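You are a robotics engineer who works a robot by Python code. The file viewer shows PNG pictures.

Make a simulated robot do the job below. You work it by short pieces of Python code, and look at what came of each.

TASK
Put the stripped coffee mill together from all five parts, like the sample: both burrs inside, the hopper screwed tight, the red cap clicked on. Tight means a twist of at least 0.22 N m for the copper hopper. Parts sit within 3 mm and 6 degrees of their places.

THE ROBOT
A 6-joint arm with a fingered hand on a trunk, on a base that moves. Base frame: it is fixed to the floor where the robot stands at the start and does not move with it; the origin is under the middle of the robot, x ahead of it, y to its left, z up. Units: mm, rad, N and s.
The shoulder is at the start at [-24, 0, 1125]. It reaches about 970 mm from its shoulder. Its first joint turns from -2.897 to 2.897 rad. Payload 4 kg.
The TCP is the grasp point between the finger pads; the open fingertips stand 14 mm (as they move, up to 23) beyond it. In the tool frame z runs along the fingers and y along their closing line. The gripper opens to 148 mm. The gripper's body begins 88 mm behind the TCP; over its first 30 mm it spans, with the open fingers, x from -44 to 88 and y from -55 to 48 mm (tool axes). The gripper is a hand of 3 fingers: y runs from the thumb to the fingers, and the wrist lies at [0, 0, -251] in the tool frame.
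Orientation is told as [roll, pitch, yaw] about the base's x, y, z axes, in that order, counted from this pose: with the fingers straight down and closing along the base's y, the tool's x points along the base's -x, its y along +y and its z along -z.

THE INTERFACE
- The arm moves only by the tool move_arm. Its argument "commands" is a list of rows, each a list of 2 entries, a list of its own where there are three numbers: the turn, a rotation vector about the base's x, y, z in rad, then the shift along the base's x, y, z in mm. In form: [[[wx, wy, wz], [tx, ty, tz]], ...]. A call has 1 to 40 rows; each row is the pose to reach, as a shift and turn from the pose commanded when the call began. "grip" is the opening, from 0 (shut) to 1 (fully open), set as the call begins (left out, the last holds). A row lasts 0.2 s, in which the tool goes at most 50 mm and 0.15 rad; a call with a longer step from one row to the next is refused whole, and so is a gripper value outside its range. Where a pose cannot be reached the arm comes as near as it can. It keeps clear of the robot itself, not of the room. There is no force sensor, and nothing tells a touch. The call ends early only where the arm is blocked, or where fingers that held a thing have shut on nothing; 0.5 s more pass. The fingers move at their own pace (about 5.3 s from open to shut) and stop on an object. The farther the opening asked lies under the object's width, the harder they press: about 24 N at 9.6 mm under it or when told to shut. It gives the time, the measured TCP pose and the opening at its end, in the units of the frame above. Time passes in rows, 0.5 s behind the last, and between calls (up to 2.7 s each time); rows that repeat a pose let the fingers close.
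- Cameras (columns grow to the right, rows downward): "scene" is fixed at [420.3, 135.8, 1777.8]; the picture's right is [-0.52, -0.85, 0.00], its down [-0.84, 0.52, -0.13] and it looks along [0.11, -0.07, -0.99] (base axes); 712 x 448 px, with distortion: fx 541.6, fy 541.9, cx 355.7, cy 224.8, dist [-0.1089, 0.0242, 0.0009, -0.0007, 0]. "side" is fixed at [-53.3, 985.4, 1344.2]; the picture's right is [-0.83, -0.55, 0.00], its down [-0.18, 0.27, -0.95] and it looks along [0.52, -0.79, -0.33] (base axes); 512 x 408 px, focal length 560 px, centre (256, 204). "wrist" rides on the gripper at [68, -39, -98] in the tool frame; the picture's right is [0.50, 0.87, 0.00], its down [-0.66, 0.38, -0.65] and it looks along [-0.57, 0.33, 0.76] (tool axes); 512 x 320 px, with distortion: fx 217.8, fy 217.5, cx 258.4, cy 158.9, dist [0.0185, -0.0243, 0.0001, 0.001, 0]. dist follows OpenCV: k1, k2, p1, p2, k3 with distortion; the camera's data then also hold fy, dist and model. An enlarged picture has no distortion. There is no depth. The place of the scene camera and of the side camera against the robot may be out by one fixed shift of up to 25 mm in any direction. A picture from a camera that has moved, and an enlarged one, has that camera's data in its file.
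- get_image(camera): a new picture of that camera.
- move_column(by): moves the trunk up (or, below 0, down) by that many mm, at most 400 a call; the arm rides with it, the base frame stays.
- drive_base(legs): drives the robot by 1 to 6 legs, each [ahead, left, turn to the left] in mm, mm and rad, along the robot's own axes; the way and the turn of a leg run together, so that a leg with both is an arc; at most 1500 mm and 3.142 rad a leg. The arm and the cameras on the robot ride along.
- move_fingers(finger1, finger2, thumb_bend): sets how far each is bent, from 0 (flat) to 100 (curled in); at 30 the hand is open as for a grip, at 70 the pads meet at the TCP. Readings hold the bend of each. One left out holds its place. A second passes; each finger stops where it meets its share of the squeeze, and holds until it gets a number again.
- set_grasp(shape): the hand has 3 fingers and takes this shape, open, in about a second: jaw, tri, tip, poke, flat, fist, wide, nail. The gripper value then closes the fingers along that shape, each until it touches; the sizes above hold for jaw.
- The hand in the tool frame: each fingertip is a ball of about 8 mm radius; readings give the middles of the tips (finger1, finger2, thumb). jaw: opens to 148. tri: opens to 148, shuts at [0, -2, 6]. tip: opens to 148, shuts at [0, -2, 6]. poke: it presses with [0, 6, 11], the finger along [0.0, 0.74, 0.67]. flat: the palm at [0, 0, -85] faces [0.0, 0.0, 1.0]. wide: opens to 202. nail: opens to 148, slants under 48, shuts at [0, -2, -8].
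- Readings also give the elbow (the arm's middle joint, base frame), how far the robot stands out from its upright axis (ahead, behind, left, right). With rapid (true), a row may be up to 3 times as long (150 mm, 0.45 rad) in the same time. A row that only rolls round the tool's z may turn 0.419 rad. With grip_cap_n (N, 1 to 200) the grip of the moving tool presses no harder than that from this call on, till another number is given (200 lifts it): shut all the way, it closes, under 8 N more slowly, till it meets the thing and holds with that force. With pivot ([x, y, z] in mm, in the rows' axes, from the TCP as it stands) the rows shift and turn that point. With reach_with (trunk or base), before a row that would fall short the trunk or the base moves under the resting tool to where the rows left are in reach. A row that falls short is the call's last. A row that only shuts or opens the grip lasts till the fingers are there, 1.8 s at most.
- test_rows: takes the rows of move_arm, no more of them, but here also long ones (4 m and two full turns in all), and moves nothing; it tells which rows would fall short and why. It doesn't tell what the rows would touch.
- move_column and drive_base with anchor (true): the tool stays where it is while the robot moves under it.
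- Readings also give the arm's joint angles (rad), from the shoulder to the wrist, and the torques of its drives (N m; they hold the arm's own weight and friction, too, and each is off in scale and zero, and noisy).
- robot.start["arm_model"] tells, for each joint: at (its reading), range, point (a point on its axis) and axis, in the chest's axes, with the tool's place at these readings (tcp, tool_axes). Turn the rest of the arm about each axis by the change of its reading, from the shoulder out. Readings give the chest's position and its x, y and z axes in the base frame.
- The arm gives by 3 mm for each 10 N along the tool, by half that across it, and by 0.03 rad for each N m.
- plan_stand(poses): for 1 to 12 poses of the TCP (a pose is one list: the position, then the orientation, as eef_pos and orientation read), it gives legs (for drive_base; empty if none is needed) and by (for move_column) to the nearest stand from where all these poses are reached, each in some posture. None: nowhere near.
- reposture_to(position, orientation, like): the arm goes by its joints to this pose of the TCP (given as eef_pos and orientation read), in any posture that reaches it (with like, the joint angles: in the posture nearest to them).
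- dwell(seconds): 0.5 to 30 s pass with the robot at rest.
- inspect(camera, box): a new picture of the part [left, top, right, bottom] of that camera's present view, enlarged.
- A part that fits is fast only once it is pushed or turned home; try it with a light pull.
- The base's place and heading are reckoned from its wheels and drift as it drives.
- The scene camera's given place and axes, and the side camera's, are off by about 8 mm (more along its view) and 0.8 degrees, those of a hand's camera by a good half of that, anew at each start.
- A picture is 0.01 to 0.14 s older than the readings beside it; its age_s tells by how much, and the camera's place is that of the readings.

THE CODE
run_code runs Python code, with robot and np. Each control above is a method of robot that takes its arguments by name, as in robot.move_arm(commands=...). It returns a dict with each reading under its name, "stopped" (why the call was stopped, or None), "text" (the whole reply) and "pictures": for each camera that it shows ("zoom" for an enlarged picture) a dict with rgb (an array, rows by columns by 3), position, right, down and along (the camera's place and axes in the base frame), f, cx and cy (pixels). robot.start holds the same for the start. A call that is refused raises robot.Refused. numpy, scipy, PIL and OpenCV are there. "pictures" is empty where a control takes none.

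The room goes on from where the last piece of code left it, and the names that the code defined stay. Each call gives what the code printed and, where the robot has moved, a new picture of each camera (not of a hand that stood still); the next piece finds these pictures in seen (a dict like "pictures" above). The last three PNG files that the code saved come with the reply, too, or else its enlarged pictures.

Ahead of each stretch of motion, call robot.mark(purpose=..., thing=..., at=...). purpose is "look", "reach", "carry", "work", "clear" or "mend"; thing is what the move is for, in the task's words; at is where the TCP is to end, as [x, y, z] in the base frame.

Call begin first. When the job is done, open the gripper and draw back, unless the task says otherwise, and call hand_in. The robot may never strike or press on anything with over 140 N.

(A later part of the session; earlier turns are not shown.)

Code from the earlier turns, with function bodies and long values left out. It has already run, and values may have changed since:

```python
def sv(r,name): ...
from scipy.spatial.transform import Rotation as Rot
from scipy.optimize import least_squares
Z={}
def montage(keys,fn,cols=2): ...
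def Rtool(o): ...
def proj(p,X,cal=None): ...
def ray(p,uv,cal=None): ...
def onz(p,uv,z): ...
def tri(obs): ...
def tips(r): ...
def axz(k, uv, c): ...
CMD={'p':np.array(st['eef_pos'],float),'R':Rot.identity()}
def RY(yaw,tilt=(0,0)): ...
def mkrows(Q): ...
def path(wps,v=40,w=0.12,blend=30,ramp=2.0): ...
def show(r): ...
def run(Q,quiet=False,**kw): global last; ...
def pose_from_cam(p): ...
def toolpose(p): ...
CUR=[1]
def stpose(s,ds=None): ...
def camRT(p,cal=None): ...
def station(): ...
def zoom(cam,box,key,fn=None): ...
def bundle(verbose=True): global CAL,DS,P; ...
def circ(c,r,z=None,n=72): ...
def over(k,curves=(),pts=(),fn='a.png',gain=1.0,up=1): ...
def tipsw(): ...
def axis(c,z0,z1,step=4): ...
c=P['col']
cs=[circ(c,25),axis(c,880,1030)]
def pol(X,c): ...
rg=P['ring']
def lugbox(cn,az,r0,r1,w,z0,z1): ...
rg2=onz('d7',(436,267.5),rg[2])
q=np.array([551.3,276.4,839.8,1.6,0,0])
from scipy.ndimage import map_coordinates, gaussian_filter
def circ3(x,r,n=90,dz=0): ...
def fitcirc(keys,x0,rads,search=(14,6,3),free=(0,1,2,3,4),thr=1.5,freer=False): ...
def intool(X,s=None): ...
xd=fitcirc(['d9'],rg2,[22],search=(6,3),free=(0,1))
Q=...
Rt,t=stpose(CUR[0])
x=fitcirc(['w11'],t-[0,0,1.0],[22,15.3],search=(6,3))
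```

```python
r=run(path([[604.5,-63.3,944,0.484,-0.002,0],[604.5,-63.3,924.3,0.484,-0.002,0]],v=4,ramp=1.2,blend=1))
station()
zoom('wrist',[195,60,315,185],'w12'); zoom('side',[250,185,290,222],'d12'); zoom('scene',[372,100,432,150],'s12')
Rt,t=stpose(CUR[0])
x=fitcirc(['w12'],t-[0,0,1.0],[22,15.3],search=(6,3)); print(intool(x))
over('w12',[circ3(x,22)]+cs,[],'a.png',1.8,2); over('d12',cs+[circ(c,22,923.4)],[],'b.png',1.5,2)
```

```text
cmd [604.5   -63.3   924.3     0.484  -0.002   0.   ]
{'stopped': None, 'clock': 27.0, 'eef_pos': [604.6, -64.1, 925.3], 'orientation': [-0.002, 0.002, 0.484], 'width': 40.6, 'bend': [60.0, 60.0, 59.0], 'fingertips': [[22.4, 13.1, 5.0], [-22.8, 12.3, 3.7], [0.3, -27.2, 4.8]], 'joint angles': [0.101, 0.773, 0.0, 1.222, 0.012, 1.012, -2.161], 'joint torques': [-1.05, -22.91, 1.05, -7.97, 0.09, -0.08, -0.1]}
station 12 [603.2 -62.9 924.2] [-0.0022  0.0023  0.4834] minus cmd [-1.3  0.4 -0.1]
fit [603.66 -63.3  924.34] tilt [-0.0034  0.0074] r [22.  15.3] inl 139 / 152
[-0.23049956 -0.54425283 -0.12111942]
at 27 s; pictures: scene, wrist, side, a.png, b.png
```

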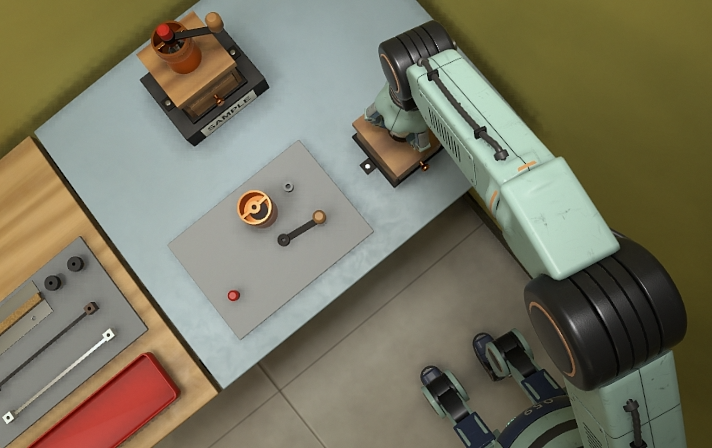

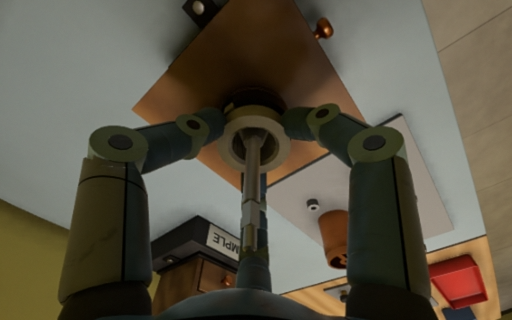

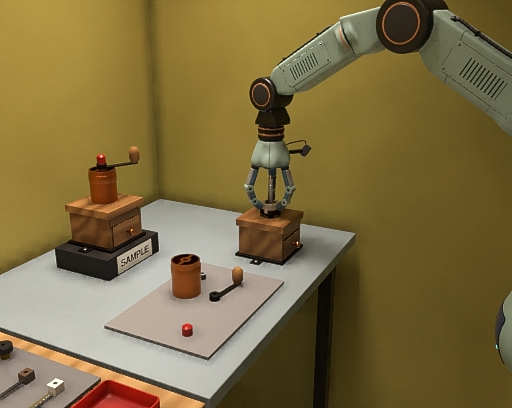

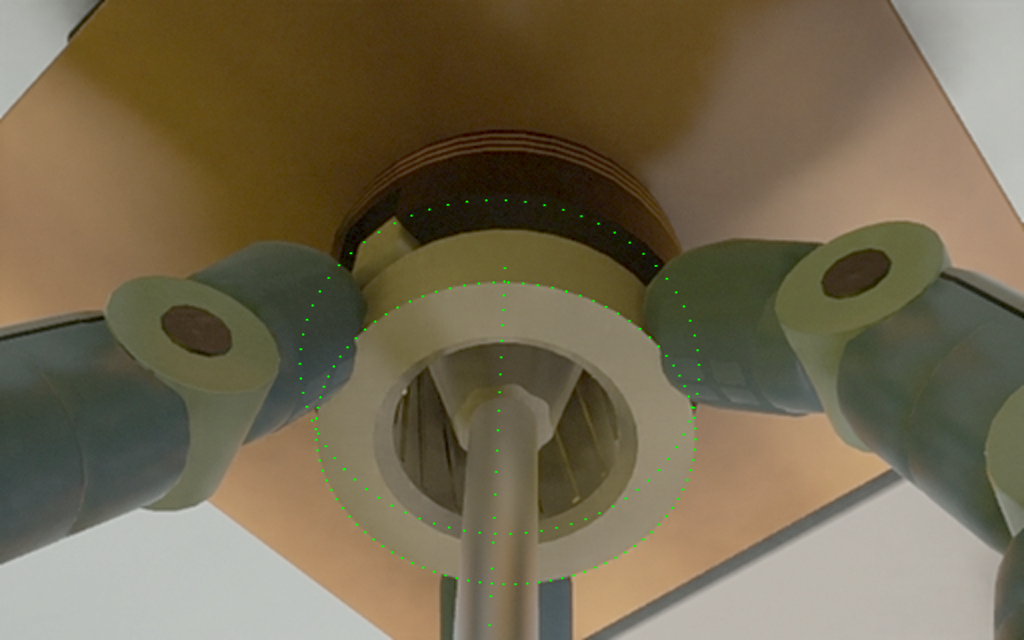

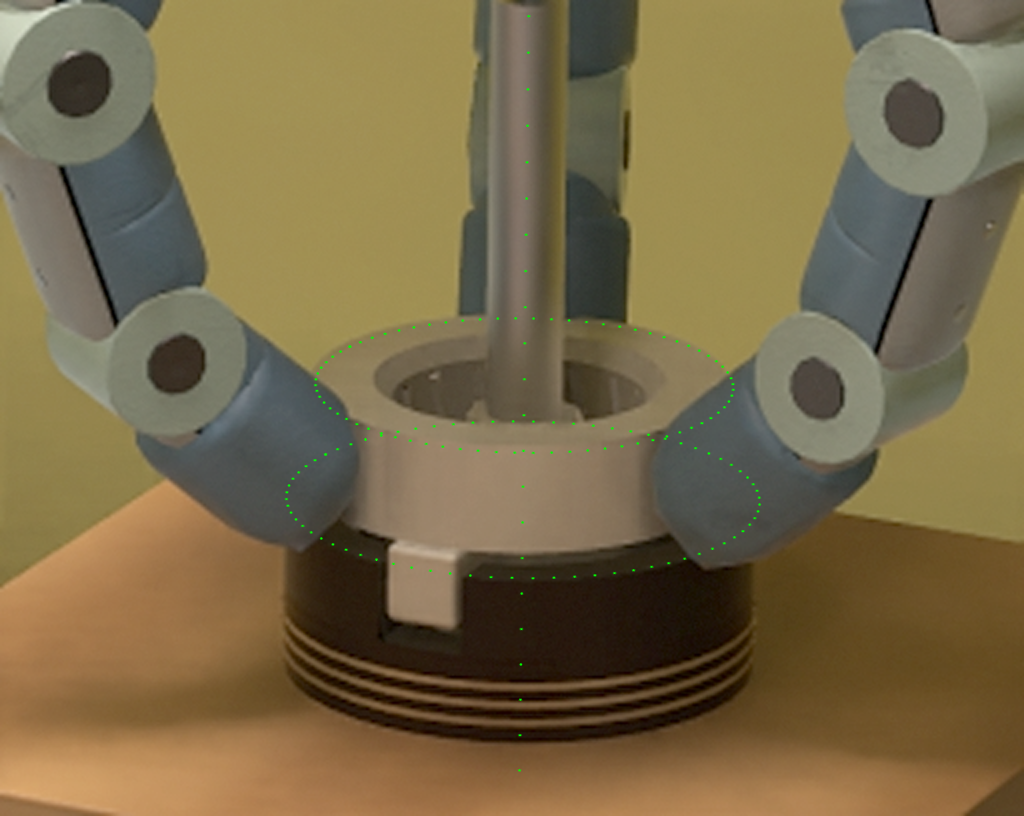

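```python
robot.mark(purpose='clear',thing='ring burr',at=[605,-64,1020])
q=CMD['q'].copy(); q[2]-=1.0
r=run([q],grip=0.38,quiet=True)
robot.mark(purpose='reach',thing='copper hopper',at=[623.4,217.5,868])
Q=path([[604.5,-63.3,1055,0.484],[624.7,217.7,1000,1.2,0,0],[624.7,217.7,905,1.2,0,0]],v=40,w=0.14,blend=45)
print(len(Q))
r=run(Q,grip=0.55)
station()
zoom('wrist',[185,60,325,185],'w13'); zoom('side',[150,230,220,305],'d13'); zoom('side',[245,170,295,222],'d13m'); zoom('scene',[372,95,432,150],'s13m')
hp=P['hop']
over('w13',[circ(hp,29)],[],'a.png',1.3,2); over('d13m',cs+[circ(c,22,923.4)],[],'b.png',1.4,2); over('s13m',cs,[],'c.png',1.2)
```

```text
14
cmd [624.7 217.7 905.    1.2   0.    0. ]
{'stopped': None, 'clock': 30.8, 'eef_pos': [624.5, 217.1, 905.0], 'orientation': [0.0, 0.001, 1.201], 'width': 80.0, 'bend': [48.0, 48.0, 48.0], 'fingertips': [[42.6, 24.4, 6.0], [-42.2, 24.0, 5.9], [-0.2, -49.0, 4.8]], 'joint angles': [-0.326, 0.983, 0.0, 0.871, -0.047, 1.162, -2.429], 'joint torques': [-2.1, -25.29, 1.12, -8.01, 0.1, -0.08, -0.1]}
station 13 [623.3 216.9 903.7] [-0.0003  0.0011  1.2014] minus cmd [-1.4 -0.8 -1.3]
at 31 s; pictures: scene, wrist, side, a.png, b.png, c.png
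```

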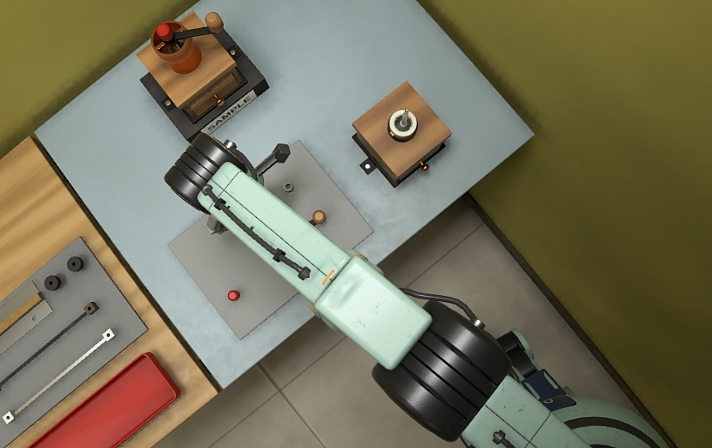

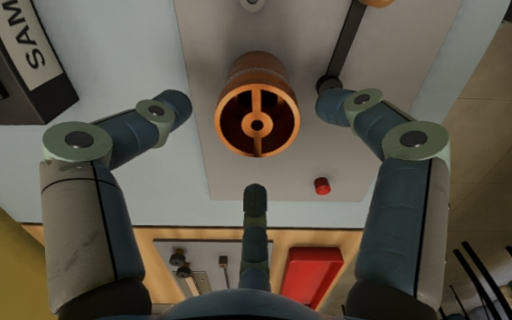

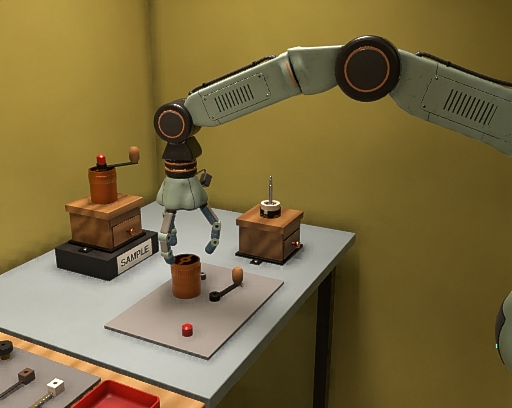

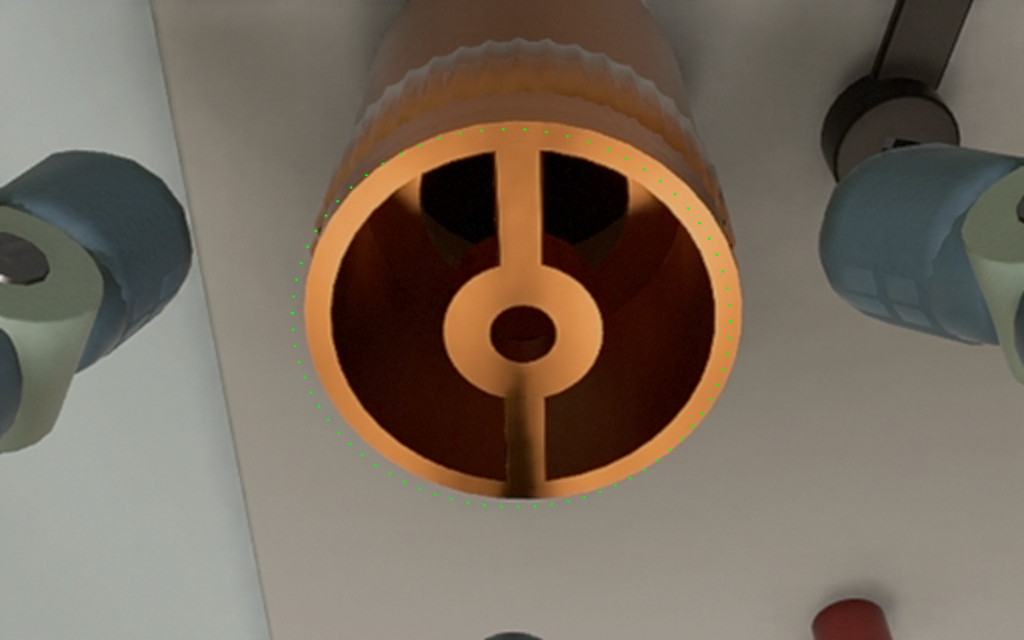

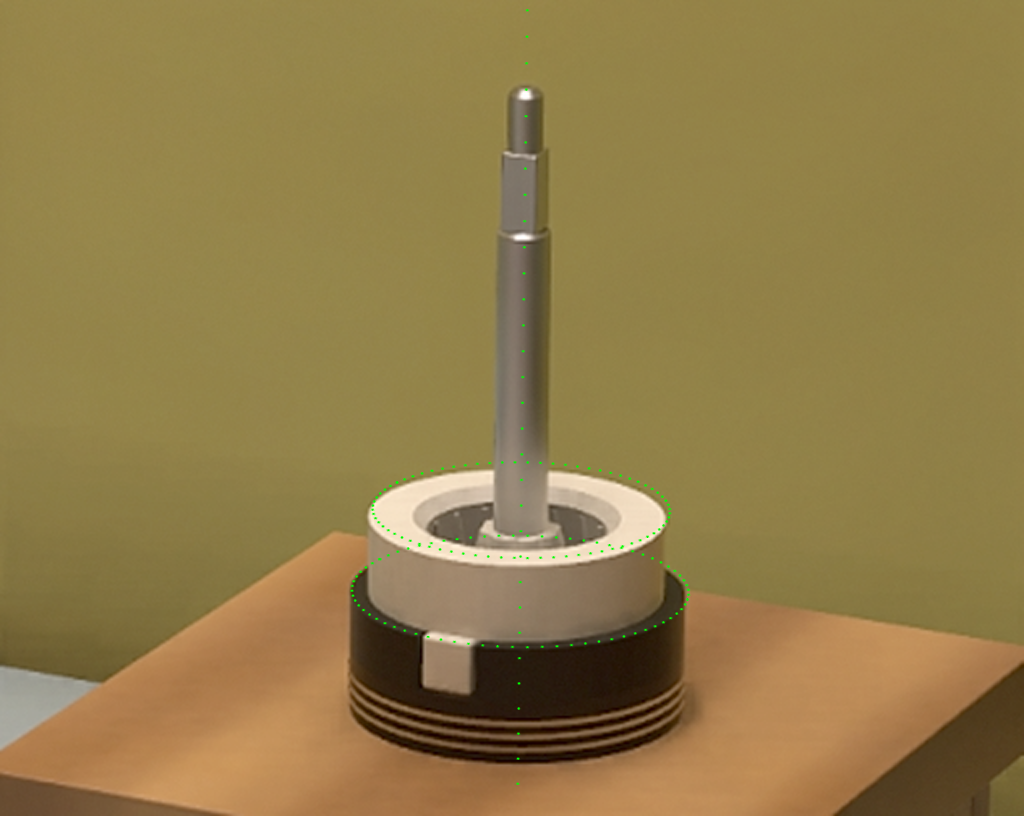

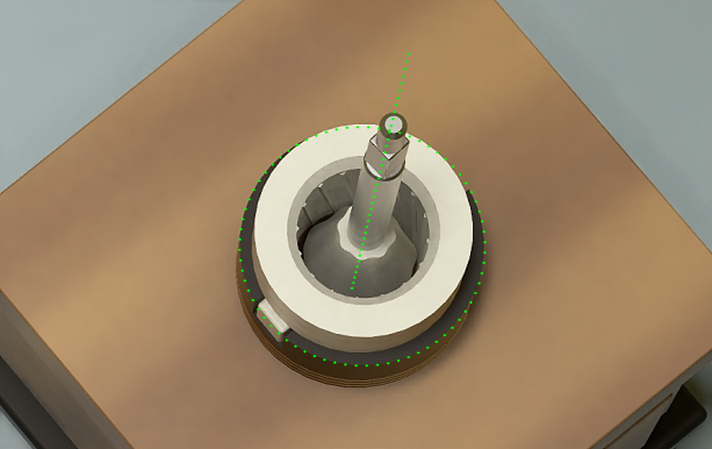

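```python
fitcirc(['z1','z9'],hp,[29,25.5,10.4],search=(3,2),free=(0,1,2),freer=True)
x=fitcirc(['w13'],hp,[29,25.5,10.4],search=(6,4,2),free=(0,1,2))
Rt,t=stpose(CUR[0]); d=x[:3]-t; print(d)
assert np.linalg.norm(d[:2])<3
q=CMD['q'].copy(); q[:2]+=d[:2]; q[2]=868.5
r=run(path([q],v=15,ramp=1.5),grip=0.48,quiet=True)
r=run([q]*3,grip=0.0,grip_cap_n=18)
station()
zoom('wrist',[170,85,340,235],'w14'); zoom('side',[150,235,220,305],'d14')
Rt,t=stpose(CUR[0])
x=fitcirc(['w14'],[t[0],t[1],879.5],[29,25.5,10.4],search=(6,4,2)); print(intool(x))
over('w14',[circ3(x,29),circ3(x,10.4)],[],'a.png',1.3,2); over('d14',[circ(hp,29),circ(hp,28.5,806)],[],'b.png',1.3,2)
```

```text
fit [623.65 217.51 879.58] tilt [0. 0.] r [28.9  25.5  10.57] inl 498 / 503
fit [622.04 216.6  878.57] tilt [0. 0.] r [29.  25.5 10.4] inl 212 / 255
[ -1.23382416  -0.33517731 -25.09807507]
cmd [623.466 217.365 868.5     1.2     0.      0.   ]
{'stopped': None, 'clock': 33.7, 'eef_pos': [622.3, 217.3, 868.7], 'orientation': [-0.002, 0.001, 1.201], 'width': 52.4, 'bend': [56.0, 56.0, 56.0], 'fingertips': [[29.6, 17.5, 5.2], [-29.1, 17.4, 5.3], [-0.1, -33.4, 5.5]], 'joint angles': [-0.326, 1.025, 0.0, 0.894, -0.049, 1.098, -2.426], 'joint torques': [-2.29, -25.94, 1.14, -8.71, 0.06, -0.02, -0.1]}
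station 14 [621.5 217.4 868. ] [0.0014 0.0006 1.2024] minus cmd [-2.   0.1 -0.5]
fit [621.44 217.54 879.73] tilt [-0.0013 -0.0036] r [29.  25.5 10.4] inl 234 / 255
[ -0.08984202   0.07744478 -11.75526155]
at 34 s; pictures: scene, wrist, side, a.png, b.png
```

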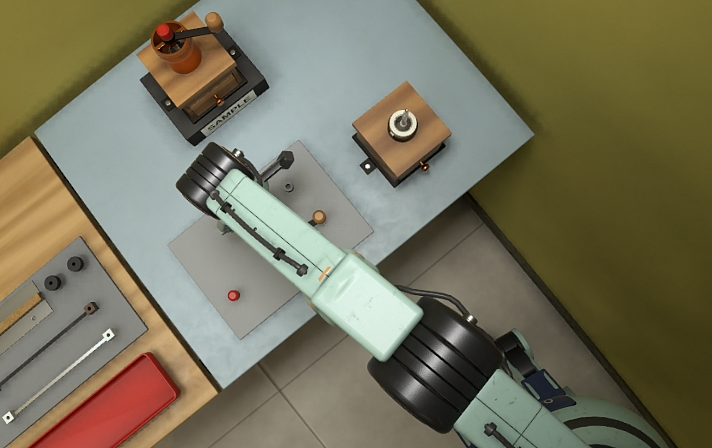

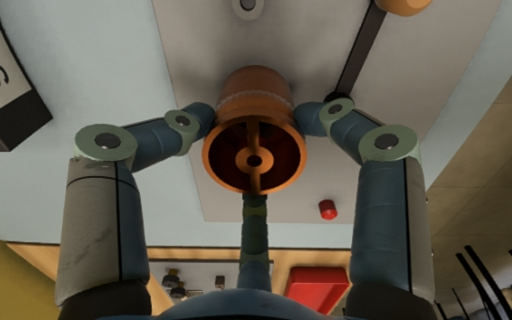

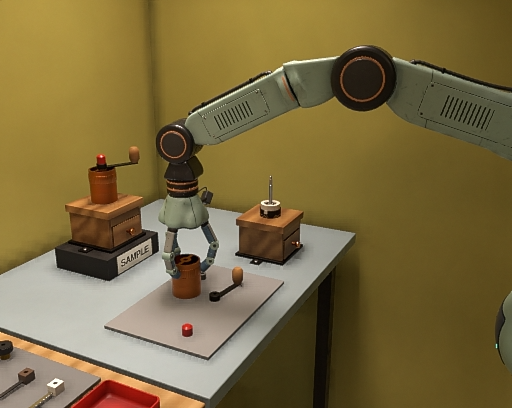

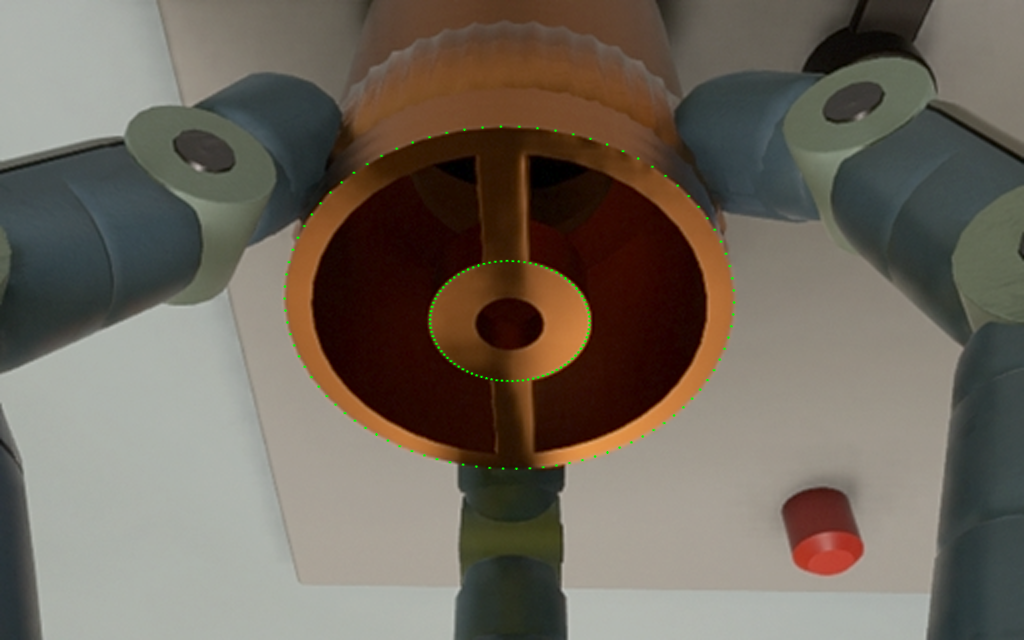

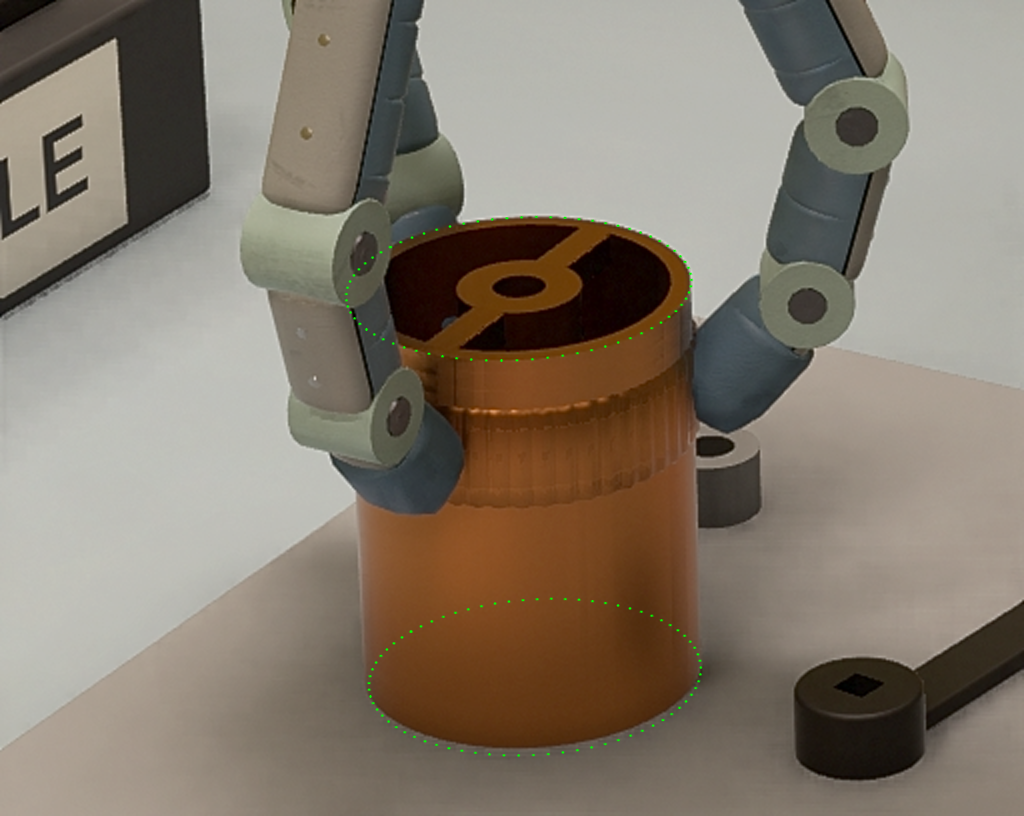

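```python
robot.mark(purpose='carry',thing='copper hopper',at=[604.7,-63.5,958])
Q=path([[623.5,217.4,975,1.2],[610,40,1088,1.2],[604.7,-63.4,1088,1.2,0,0],[604.7,-63.4,1045,1.2,0,0]],v=35,w=0.14,blend=35)
print(Q[:,:3].round(0).tolist())
r=run(Q)
station()
zoom('wrist',[170,45,340,205],'w15'); zoom('side',[235,135,305,222],'d15'); zoom('scene',[372,88,442,150],'s15')
Rt,t=stpose(CUR[0])
x=fitcirc(['w15'],t+[0,0,11.7],[29,25.5,10.4],search=(6,4,2)); print(intool(x))
cs=[circ(c,25),axis(c,880,1070)]
over('w15',[circ3(x,29),circ3(x,10.4)]+cs,[],'a.png',1.5,2); over('d15',cs+[circ(c,29,x[2]),circ(c,28.5,x[2]-73.3)],[],'b.png',1.3,2); over('s15',cs+[circ(c,28.5,x[2]-73.3)],[],'c.png',1.5)
```

```text
[[623.0, 217.0, 877.0], [623.0, 217.0, 903.0], [623.0, 217.0, 937.0], [623.0, 210.0, 970.0], [621.0, 187.0, 995.0], [619.0, 158.0, 1013.0], [617.0, 129.0, 1031.0], [615.0, 100.0, 1050.0], [612.0, 71.0, 1068.0], [610.0, 40.0, 1083.0], [608.0, 7.0, 1088.0], [607.0, -28.0, 1088.0], [605.0, -59.0, 1078.0], [605.0, -63.0, 1054.0], [605.0, -63.0, 1045.0]]
cmd [ 604.7  -63.4 1045.     1.2    0.     0. ]
{'stopped': None, 'clock': 37.2, 'eef_pos': [604.1, -63.4, 1046.1], 'orientation': [0.0, 0.001, 1.201], 'width': 52.3, 'bend': [56.0, 56.0, 56.0], 'fingertips': [[29.6, 17.5, 5.2], [-29.1, 17.4, 5.3], [-0.1, -33.4, 5.5]], 'joint angles': [0.105, 0.648, 0.0, 1.101, 0.016, 1.26, -2.882], 'joint torques': [-0.89, -22.81, 0.91, -8.65, 0.01, -0.09, -0.1]}
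station 15 [ 602.9  -64.1 1044.9] [0.0011 0.0017 1.202 ] minus cmd [-1.8 -0.7 -0.1]
fit [ 602.88  -64.09 1056.68] tilt [-0.0014 -0.0041] r [29.  25.5 10.4] inl 246 / 251
[  0.02947597   0.00457719 -11.79479078]
at 37 s; pictures: scene, wrist, side, a.png, b.png, c.png
```

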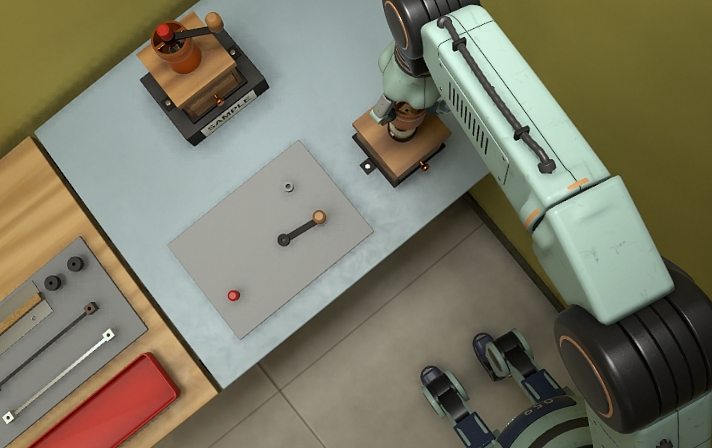

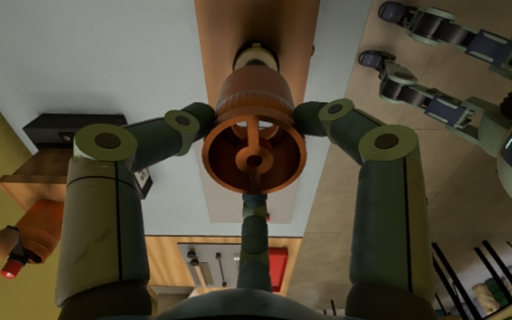

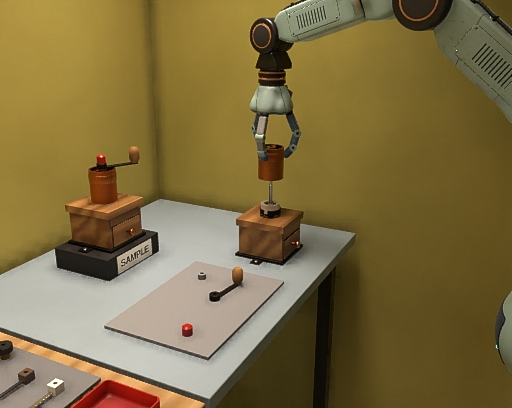

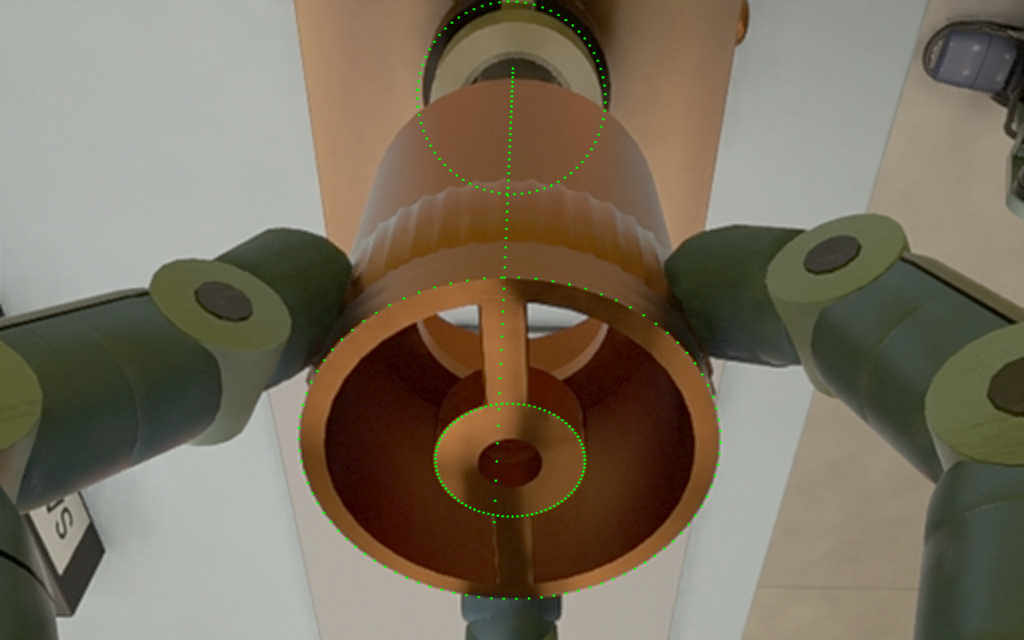

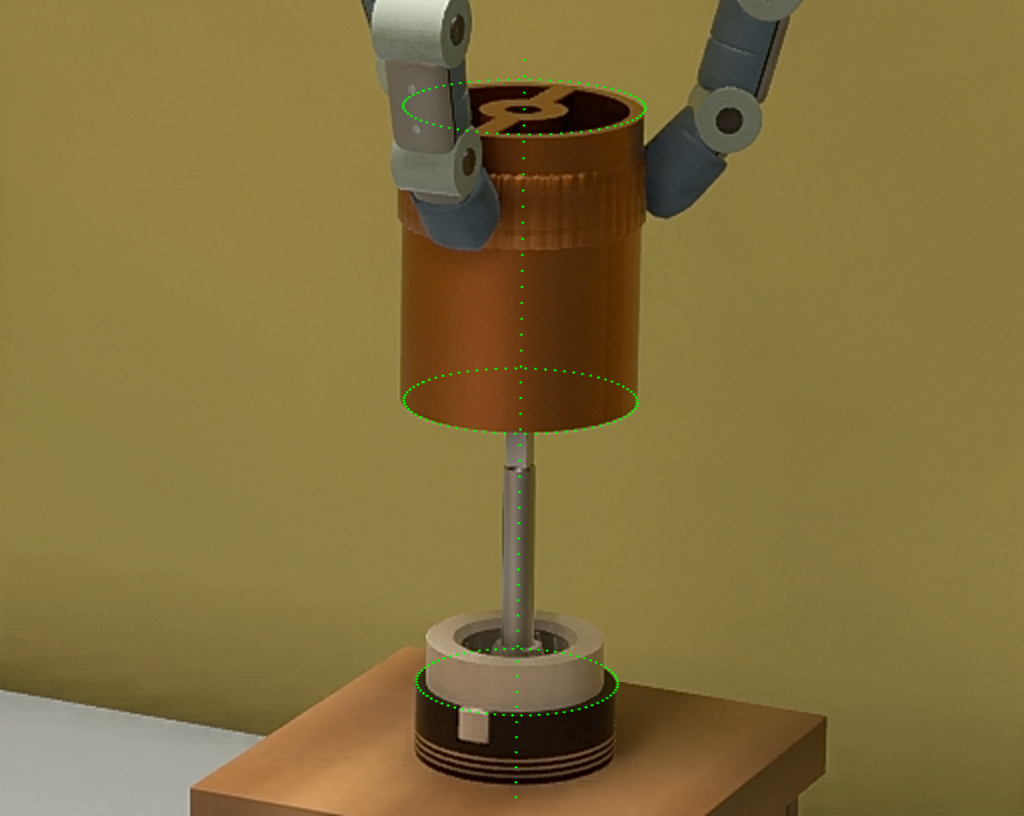

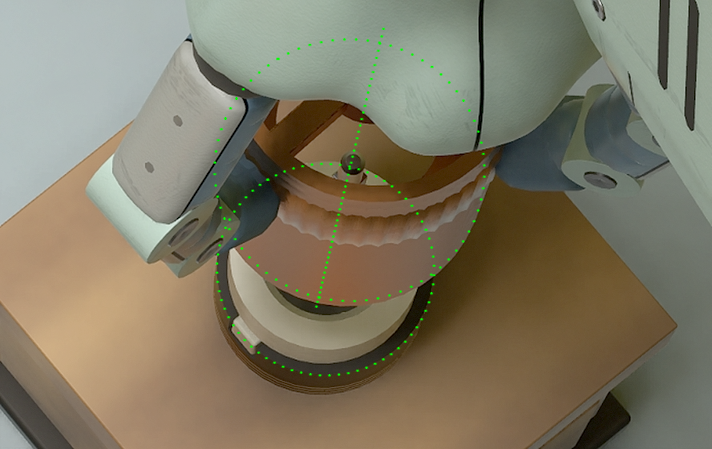

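```python
r=run(path([[604.8,-63.5,1000,1.2,0.001,0]],v=16,ramp=1.5))
station()
zoom('wrist',[170,45,340,205],'w16'); zoom('side',[240,155,302,222],'d16'); zoom('scene',[372,92,436,150],'s16')
Rt,t=stpose(CUR[0])
x=fitcirc(['w16'],t+[0,0,11.7],[29,25.5,10.4],search=(6,4,2)); print(intool(x))
xd=fitcirc(['d16'],[c[0],c[1],1011],[29,25.5,10.4],search=(3,2),free=(0,2))
over('w16',[circ3(x,29),circ3(x,10.4)]+cs,[],'a.png',1.7,2); over('d16',cs+[circ(c,29,xd[2]),circ(c,28.7,xd[2]-73.3)],[],'b.png',1.3,2); over('s16',cs+[circ(c,28.7,xd[2]-73.3)],[],'c.png',1.5,2)
```

```text
cmd [ 604.8    -63.5   1000.       1.2      0.001    0.   ]
{'stopped': None, 'clock': 38.5, 'eef_pos': [604.9, -64.4, 1001.1], 'orientation': [0.0, 0.001, 1.201], 'width': 52.4, 'bend': [56.0, 56.0, 56.0], 'fingertips': [[29.6, 17.5, 5.2], [-29.1, 17.4, 5.3], [-0.1, -33.4, 5.5]], 'joint angles': [0.106, 0.689, 0.0, 1.157, 0.016, 1.164, -2.883], 'joint torques': [-1.26, -23.55, 1.07, -8.84, 0.03, -0.12, -0.07]}
station 16 [604.1 -65.  997.7] [0.0022 0.0012 1.2003] minus cmd [-0.7 -1.5 -2.3]
fit [ 604.02  -65.23 1009.51] tilt [ 0.0016 -0.0032] r [29.  25.5 10.4] inl 246 / 253
[  0.28827575   0.02939249 -11.8434555 ]
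fit [ 604.63  -63.54 1011.44] tilt [0. 0.] r [29.  25.5 10.4] inl 175 / 180
at 39 s; pictures: scene, wrist, side, a.png, b.png, c.png
```

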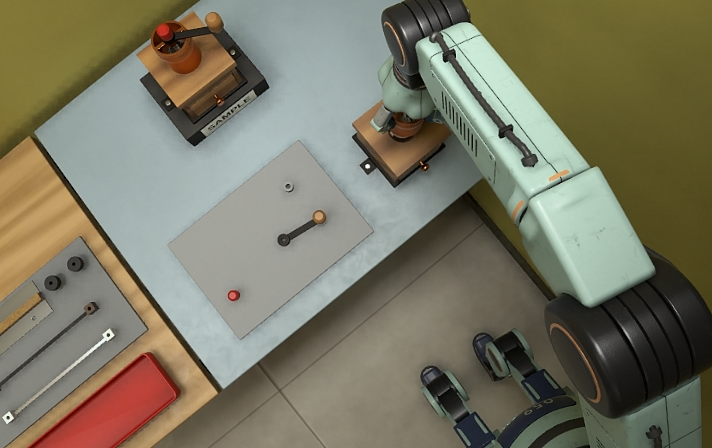

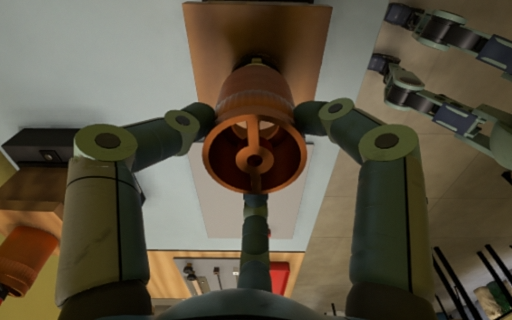

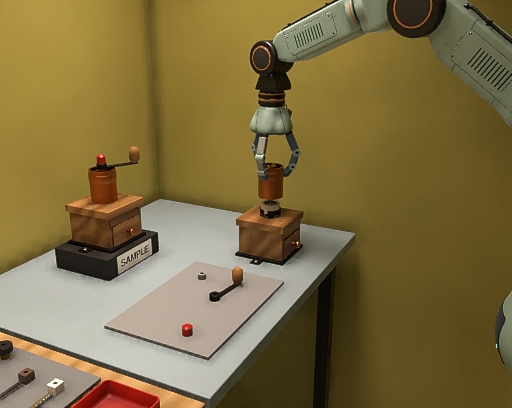

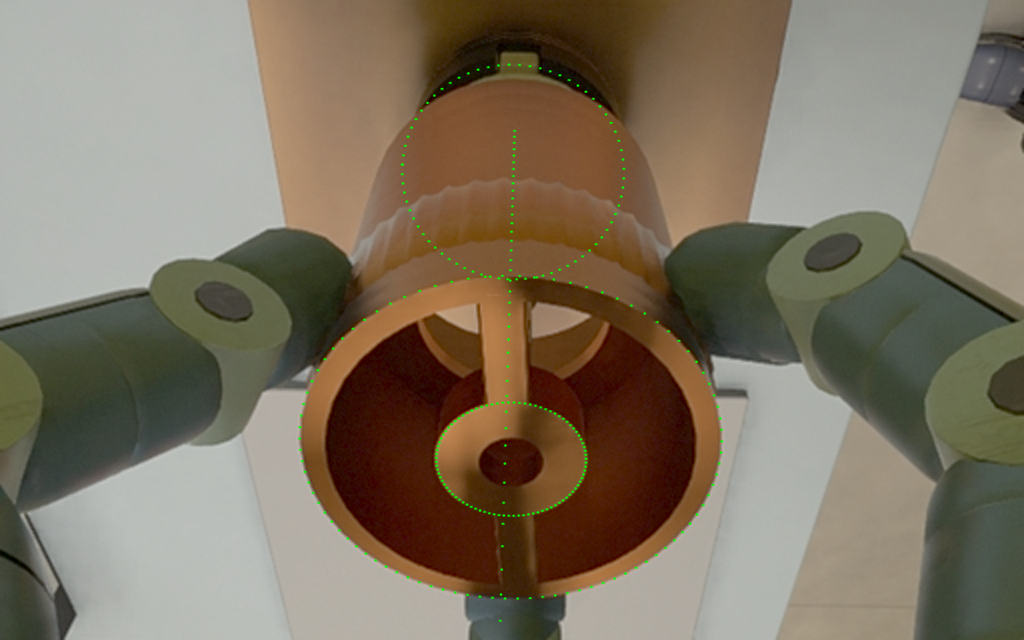

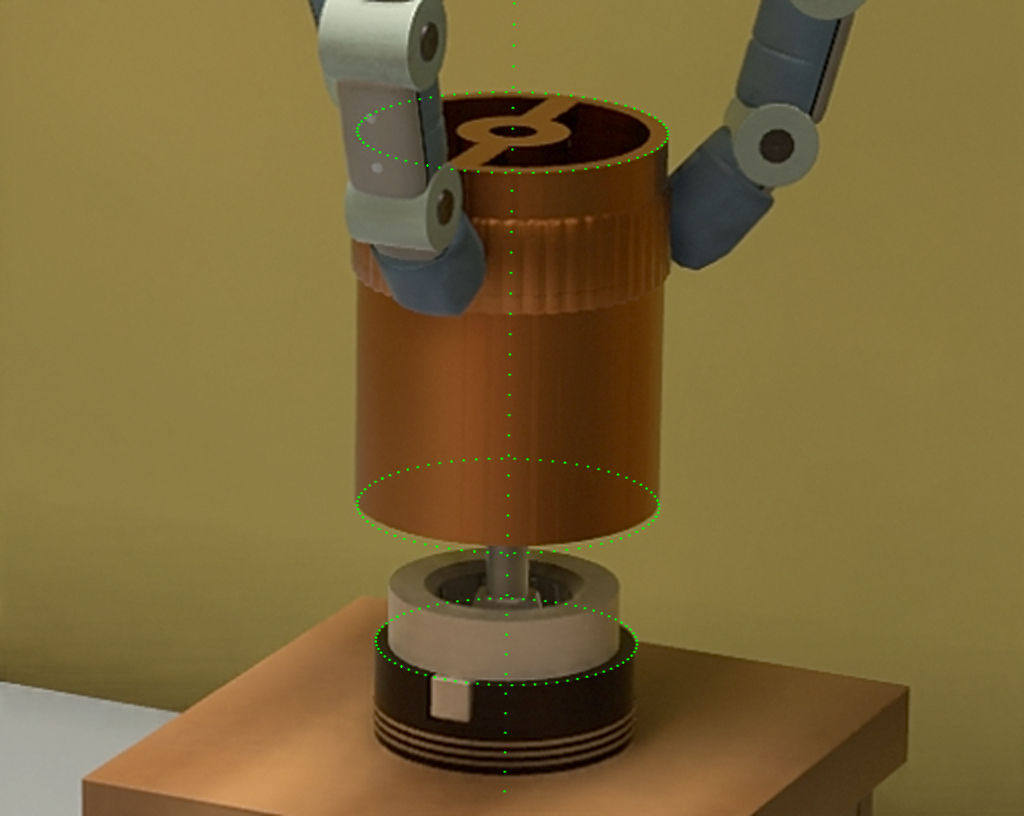

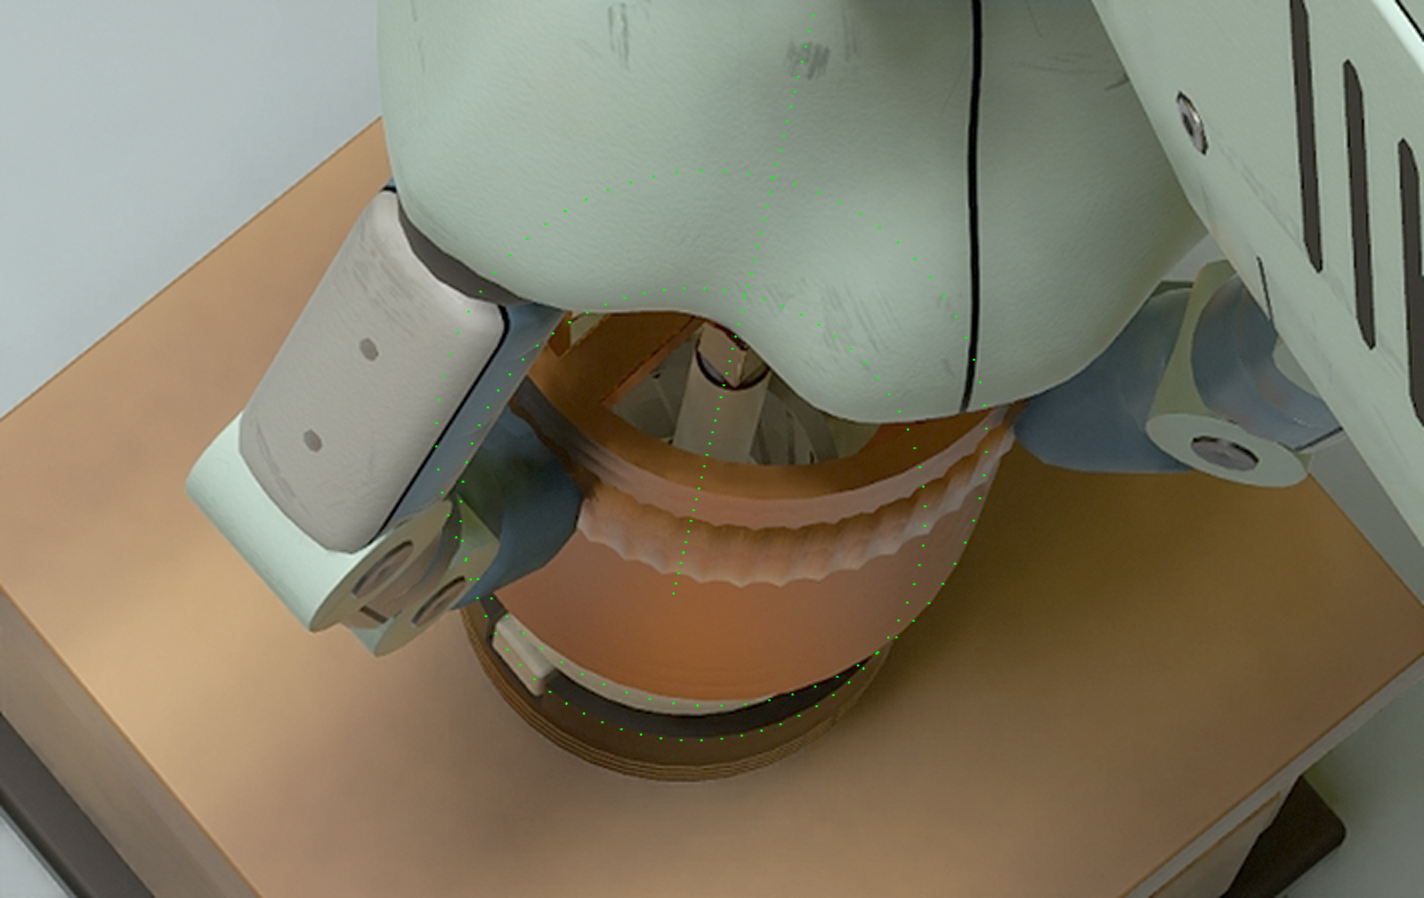

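```python
def hopcheck(tag,z0,ims=True):
    station()
    zoom('wrist',[170,60,340,230],'w'+tag); zoom('side',[240,165,302,225],'d'+tag)
    Rt,t=stpose(CUR[0])
    x=fitcirc(['w'+tag],t+[0,0,HT[0]],[29,25.5,10.4],search=(8,4,2)); it=intool(x); HT[0]=-it[2]; print('in tool',it.round(2))
    xd=fitcirc(['d'+tag],[c[0],c[1],z0],[29,25.5],search=(6,3,2),free=(0,2))
    if ims:
        over('w'+tag,[circ3(x,29)],[],'a.png',1.7,2); over('d'+tag,[circ(c,29,xd[2]),circ(c,28.7,892)],[],'b.png',1.4,2)
    return x,xd
HT=[11.8]
r=run(path([[604.8,-63.0,995,1.2,0.001,0],[604.8,-63.0,959.5,1.2,0.001,0]],v=5.5,ramp=1.2,blend=1))
x,xd=hopcheck('17',971)
zoom('side',[78,145,145,210],'dsamp'); over('dsamp',[],[],'c.png',1.4,2)
```

```text
cmd [604.8   -63.    959.5     1.2     0.001   0.   ]
{'stopped': None, 'clock': 40.6, 'eef_pos': [604.1, -63.8, 961.2], 'orientation': [0.0, 0.001, 1.201], 'width': 52.3, 'bend': [56.0, 57.0, 56.0], 'fingertips': [[29.6, 17.5, 5.2], [-29.1, 17.4, 5.3], [-0.1, -33.4, 5.5]], 'joint angles': [0.105, 0.73, 0.0, 1.199, 0.016, 1.08, -2.882], 'joint torques': [-1.25, -23.41, 1.03, -8.25, 0.24, -0.08, -0.13]}
station 17 [603.7 -64.  959.3] [0.001  0.0032 1.2002] minus cmd [-1.1 -1.  -0.2]
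fit [603.9  -64.31 970.85] tilt [-0.0034 -0.0017] r [29.  25.5 10.4] inl 250 / 255
in tool [  0.25  -0.32 -11.57]
fit [605.07 -63.54 971.21] tilt [0. 0.] r [29.  25.5] inl 105 / 115
at 41 s; pictures: scene, wrist, side, a.png, b.png, c.png
```

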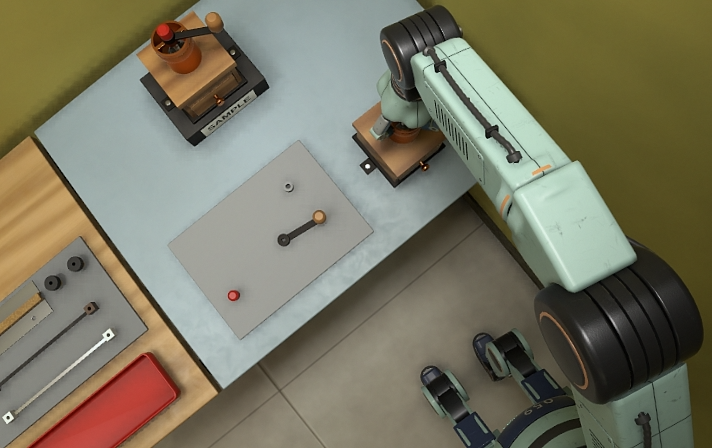

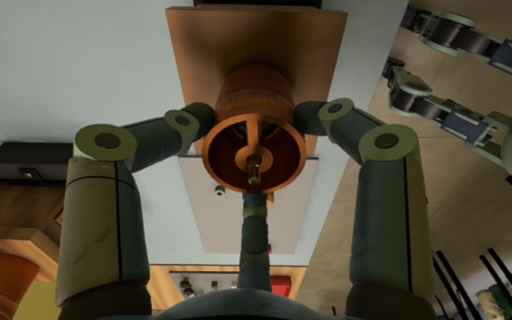

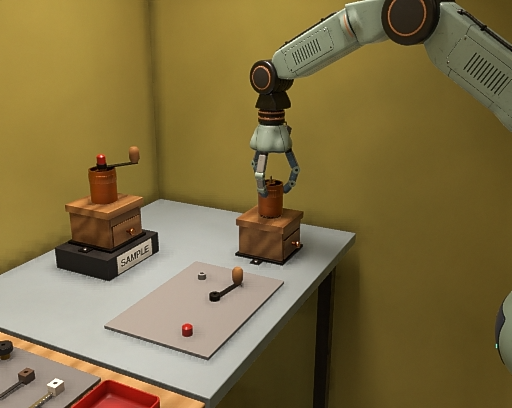

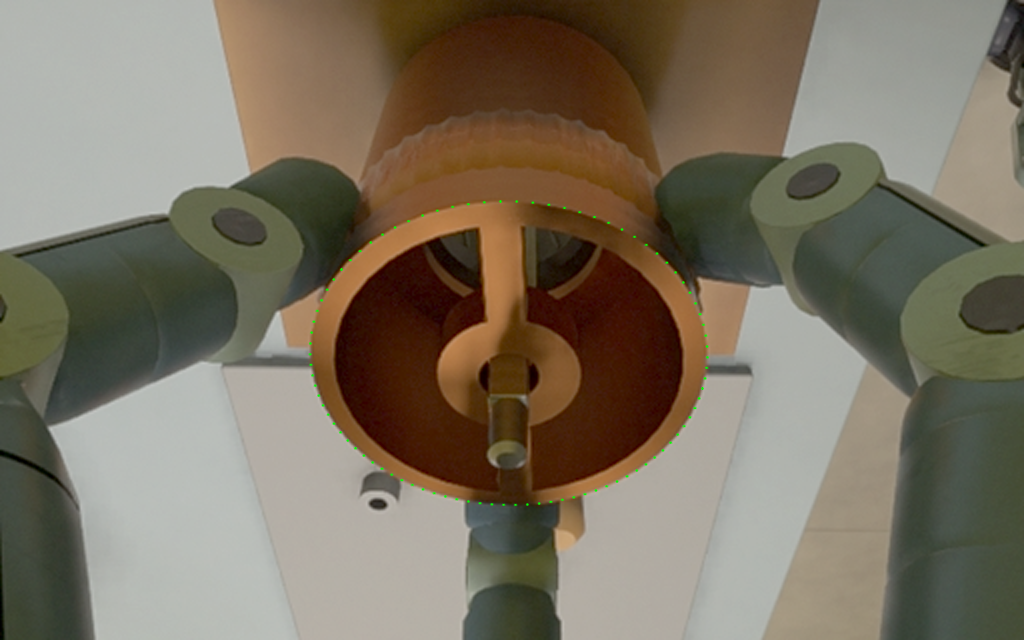

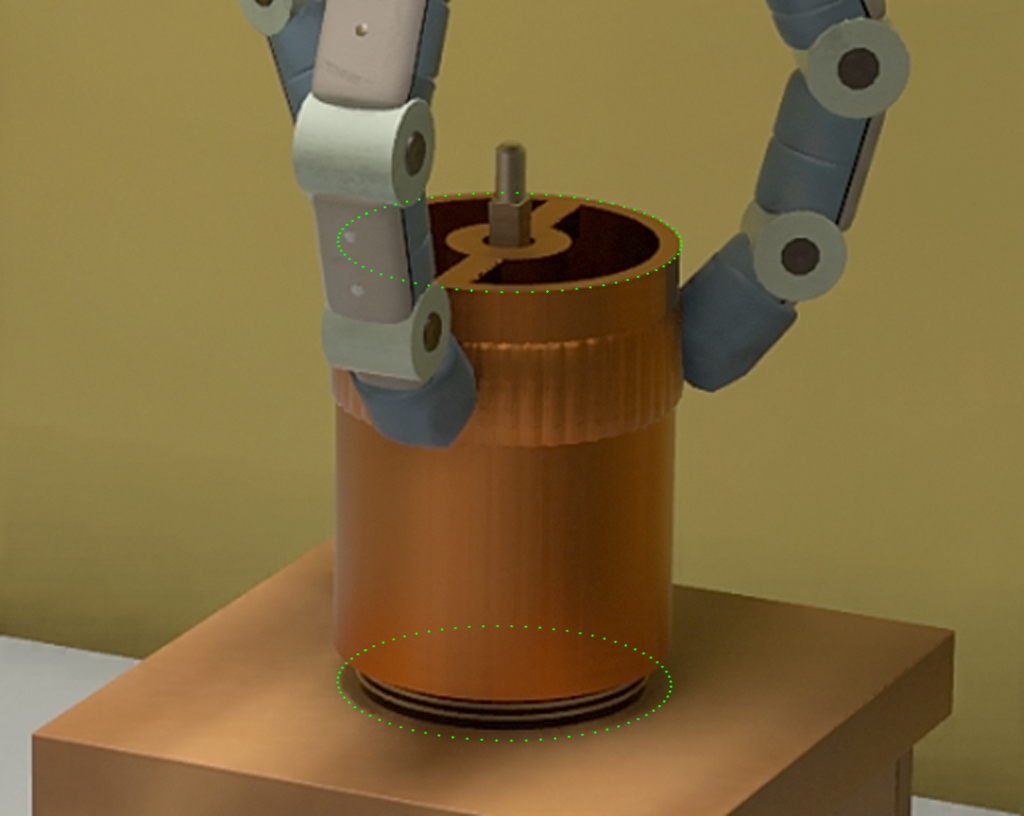

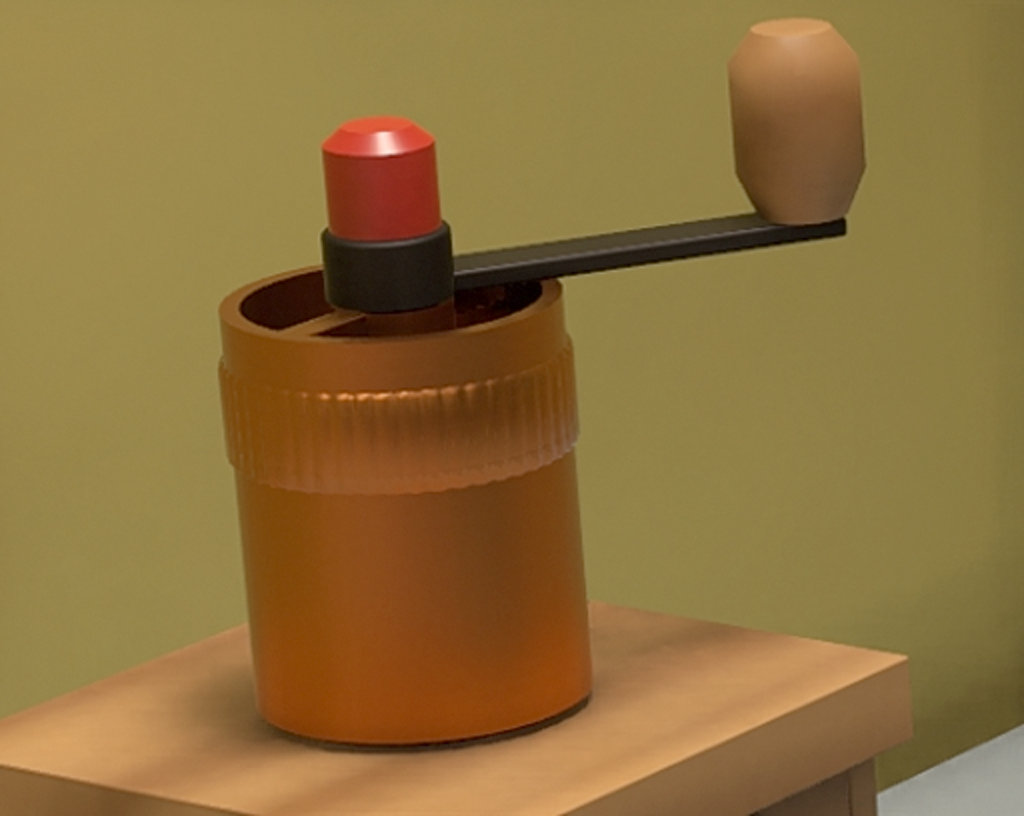

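```python
robot.mark(purpose='work',thing='copper hopper',at=[604.7,-63.5,953])
Q=[[604.6,-63.2,957.0,1.2,0.001,0]]+[[604.6,-63.3,956.5-1.5*u,1.2-1.6*u,0.001,0] for u in np.arange(1,13)/12]
r=run(Q)
x,xd=hopcheck('18',968)
```

```text
cmd [604.6   -63.3   955.     -0.4     0.001   0.   ]
{'stopped': None, 'clock': 43.6, 'eef_pos': [604.8, -64.8, 958.4], 'orientation': [0.0, -0.005, -0.401], 'width': 53.1, 'bend': [56.0, 57.0, 55.0], 'fingertips': [[29.6, 17.5, 5.2], [-29.1, 15.9, 4.5], [-0.1, -33.4, 5.5]], 'joint angles': [0.105, 0.73, 0.0, 1.203, 0.014, 1.072, -1.281], 'joint torques': [-2.08, -18.46, 1.11, -5.38, 0.32, 0.52, -0.07]}
station 18 [606.1 -64.4 957.6] [ 0.0031 -0.0046 -0.4007] minus cmd [ 1.5 -1.1  2.6]
fit [606.15 -64.58 970.08] tilt [-0.0004  0.0011] r [29.  25.5 10.4] inl 248 / 256
in tool [ -0.13  -0.09 -12.48]
fit [604.78 -63.54 968.74] tilt [0. 0.] r [29.  25.5] inl 27 / 50
at 44 s; pictures: scene, wrist, side, a.png, b.png
```

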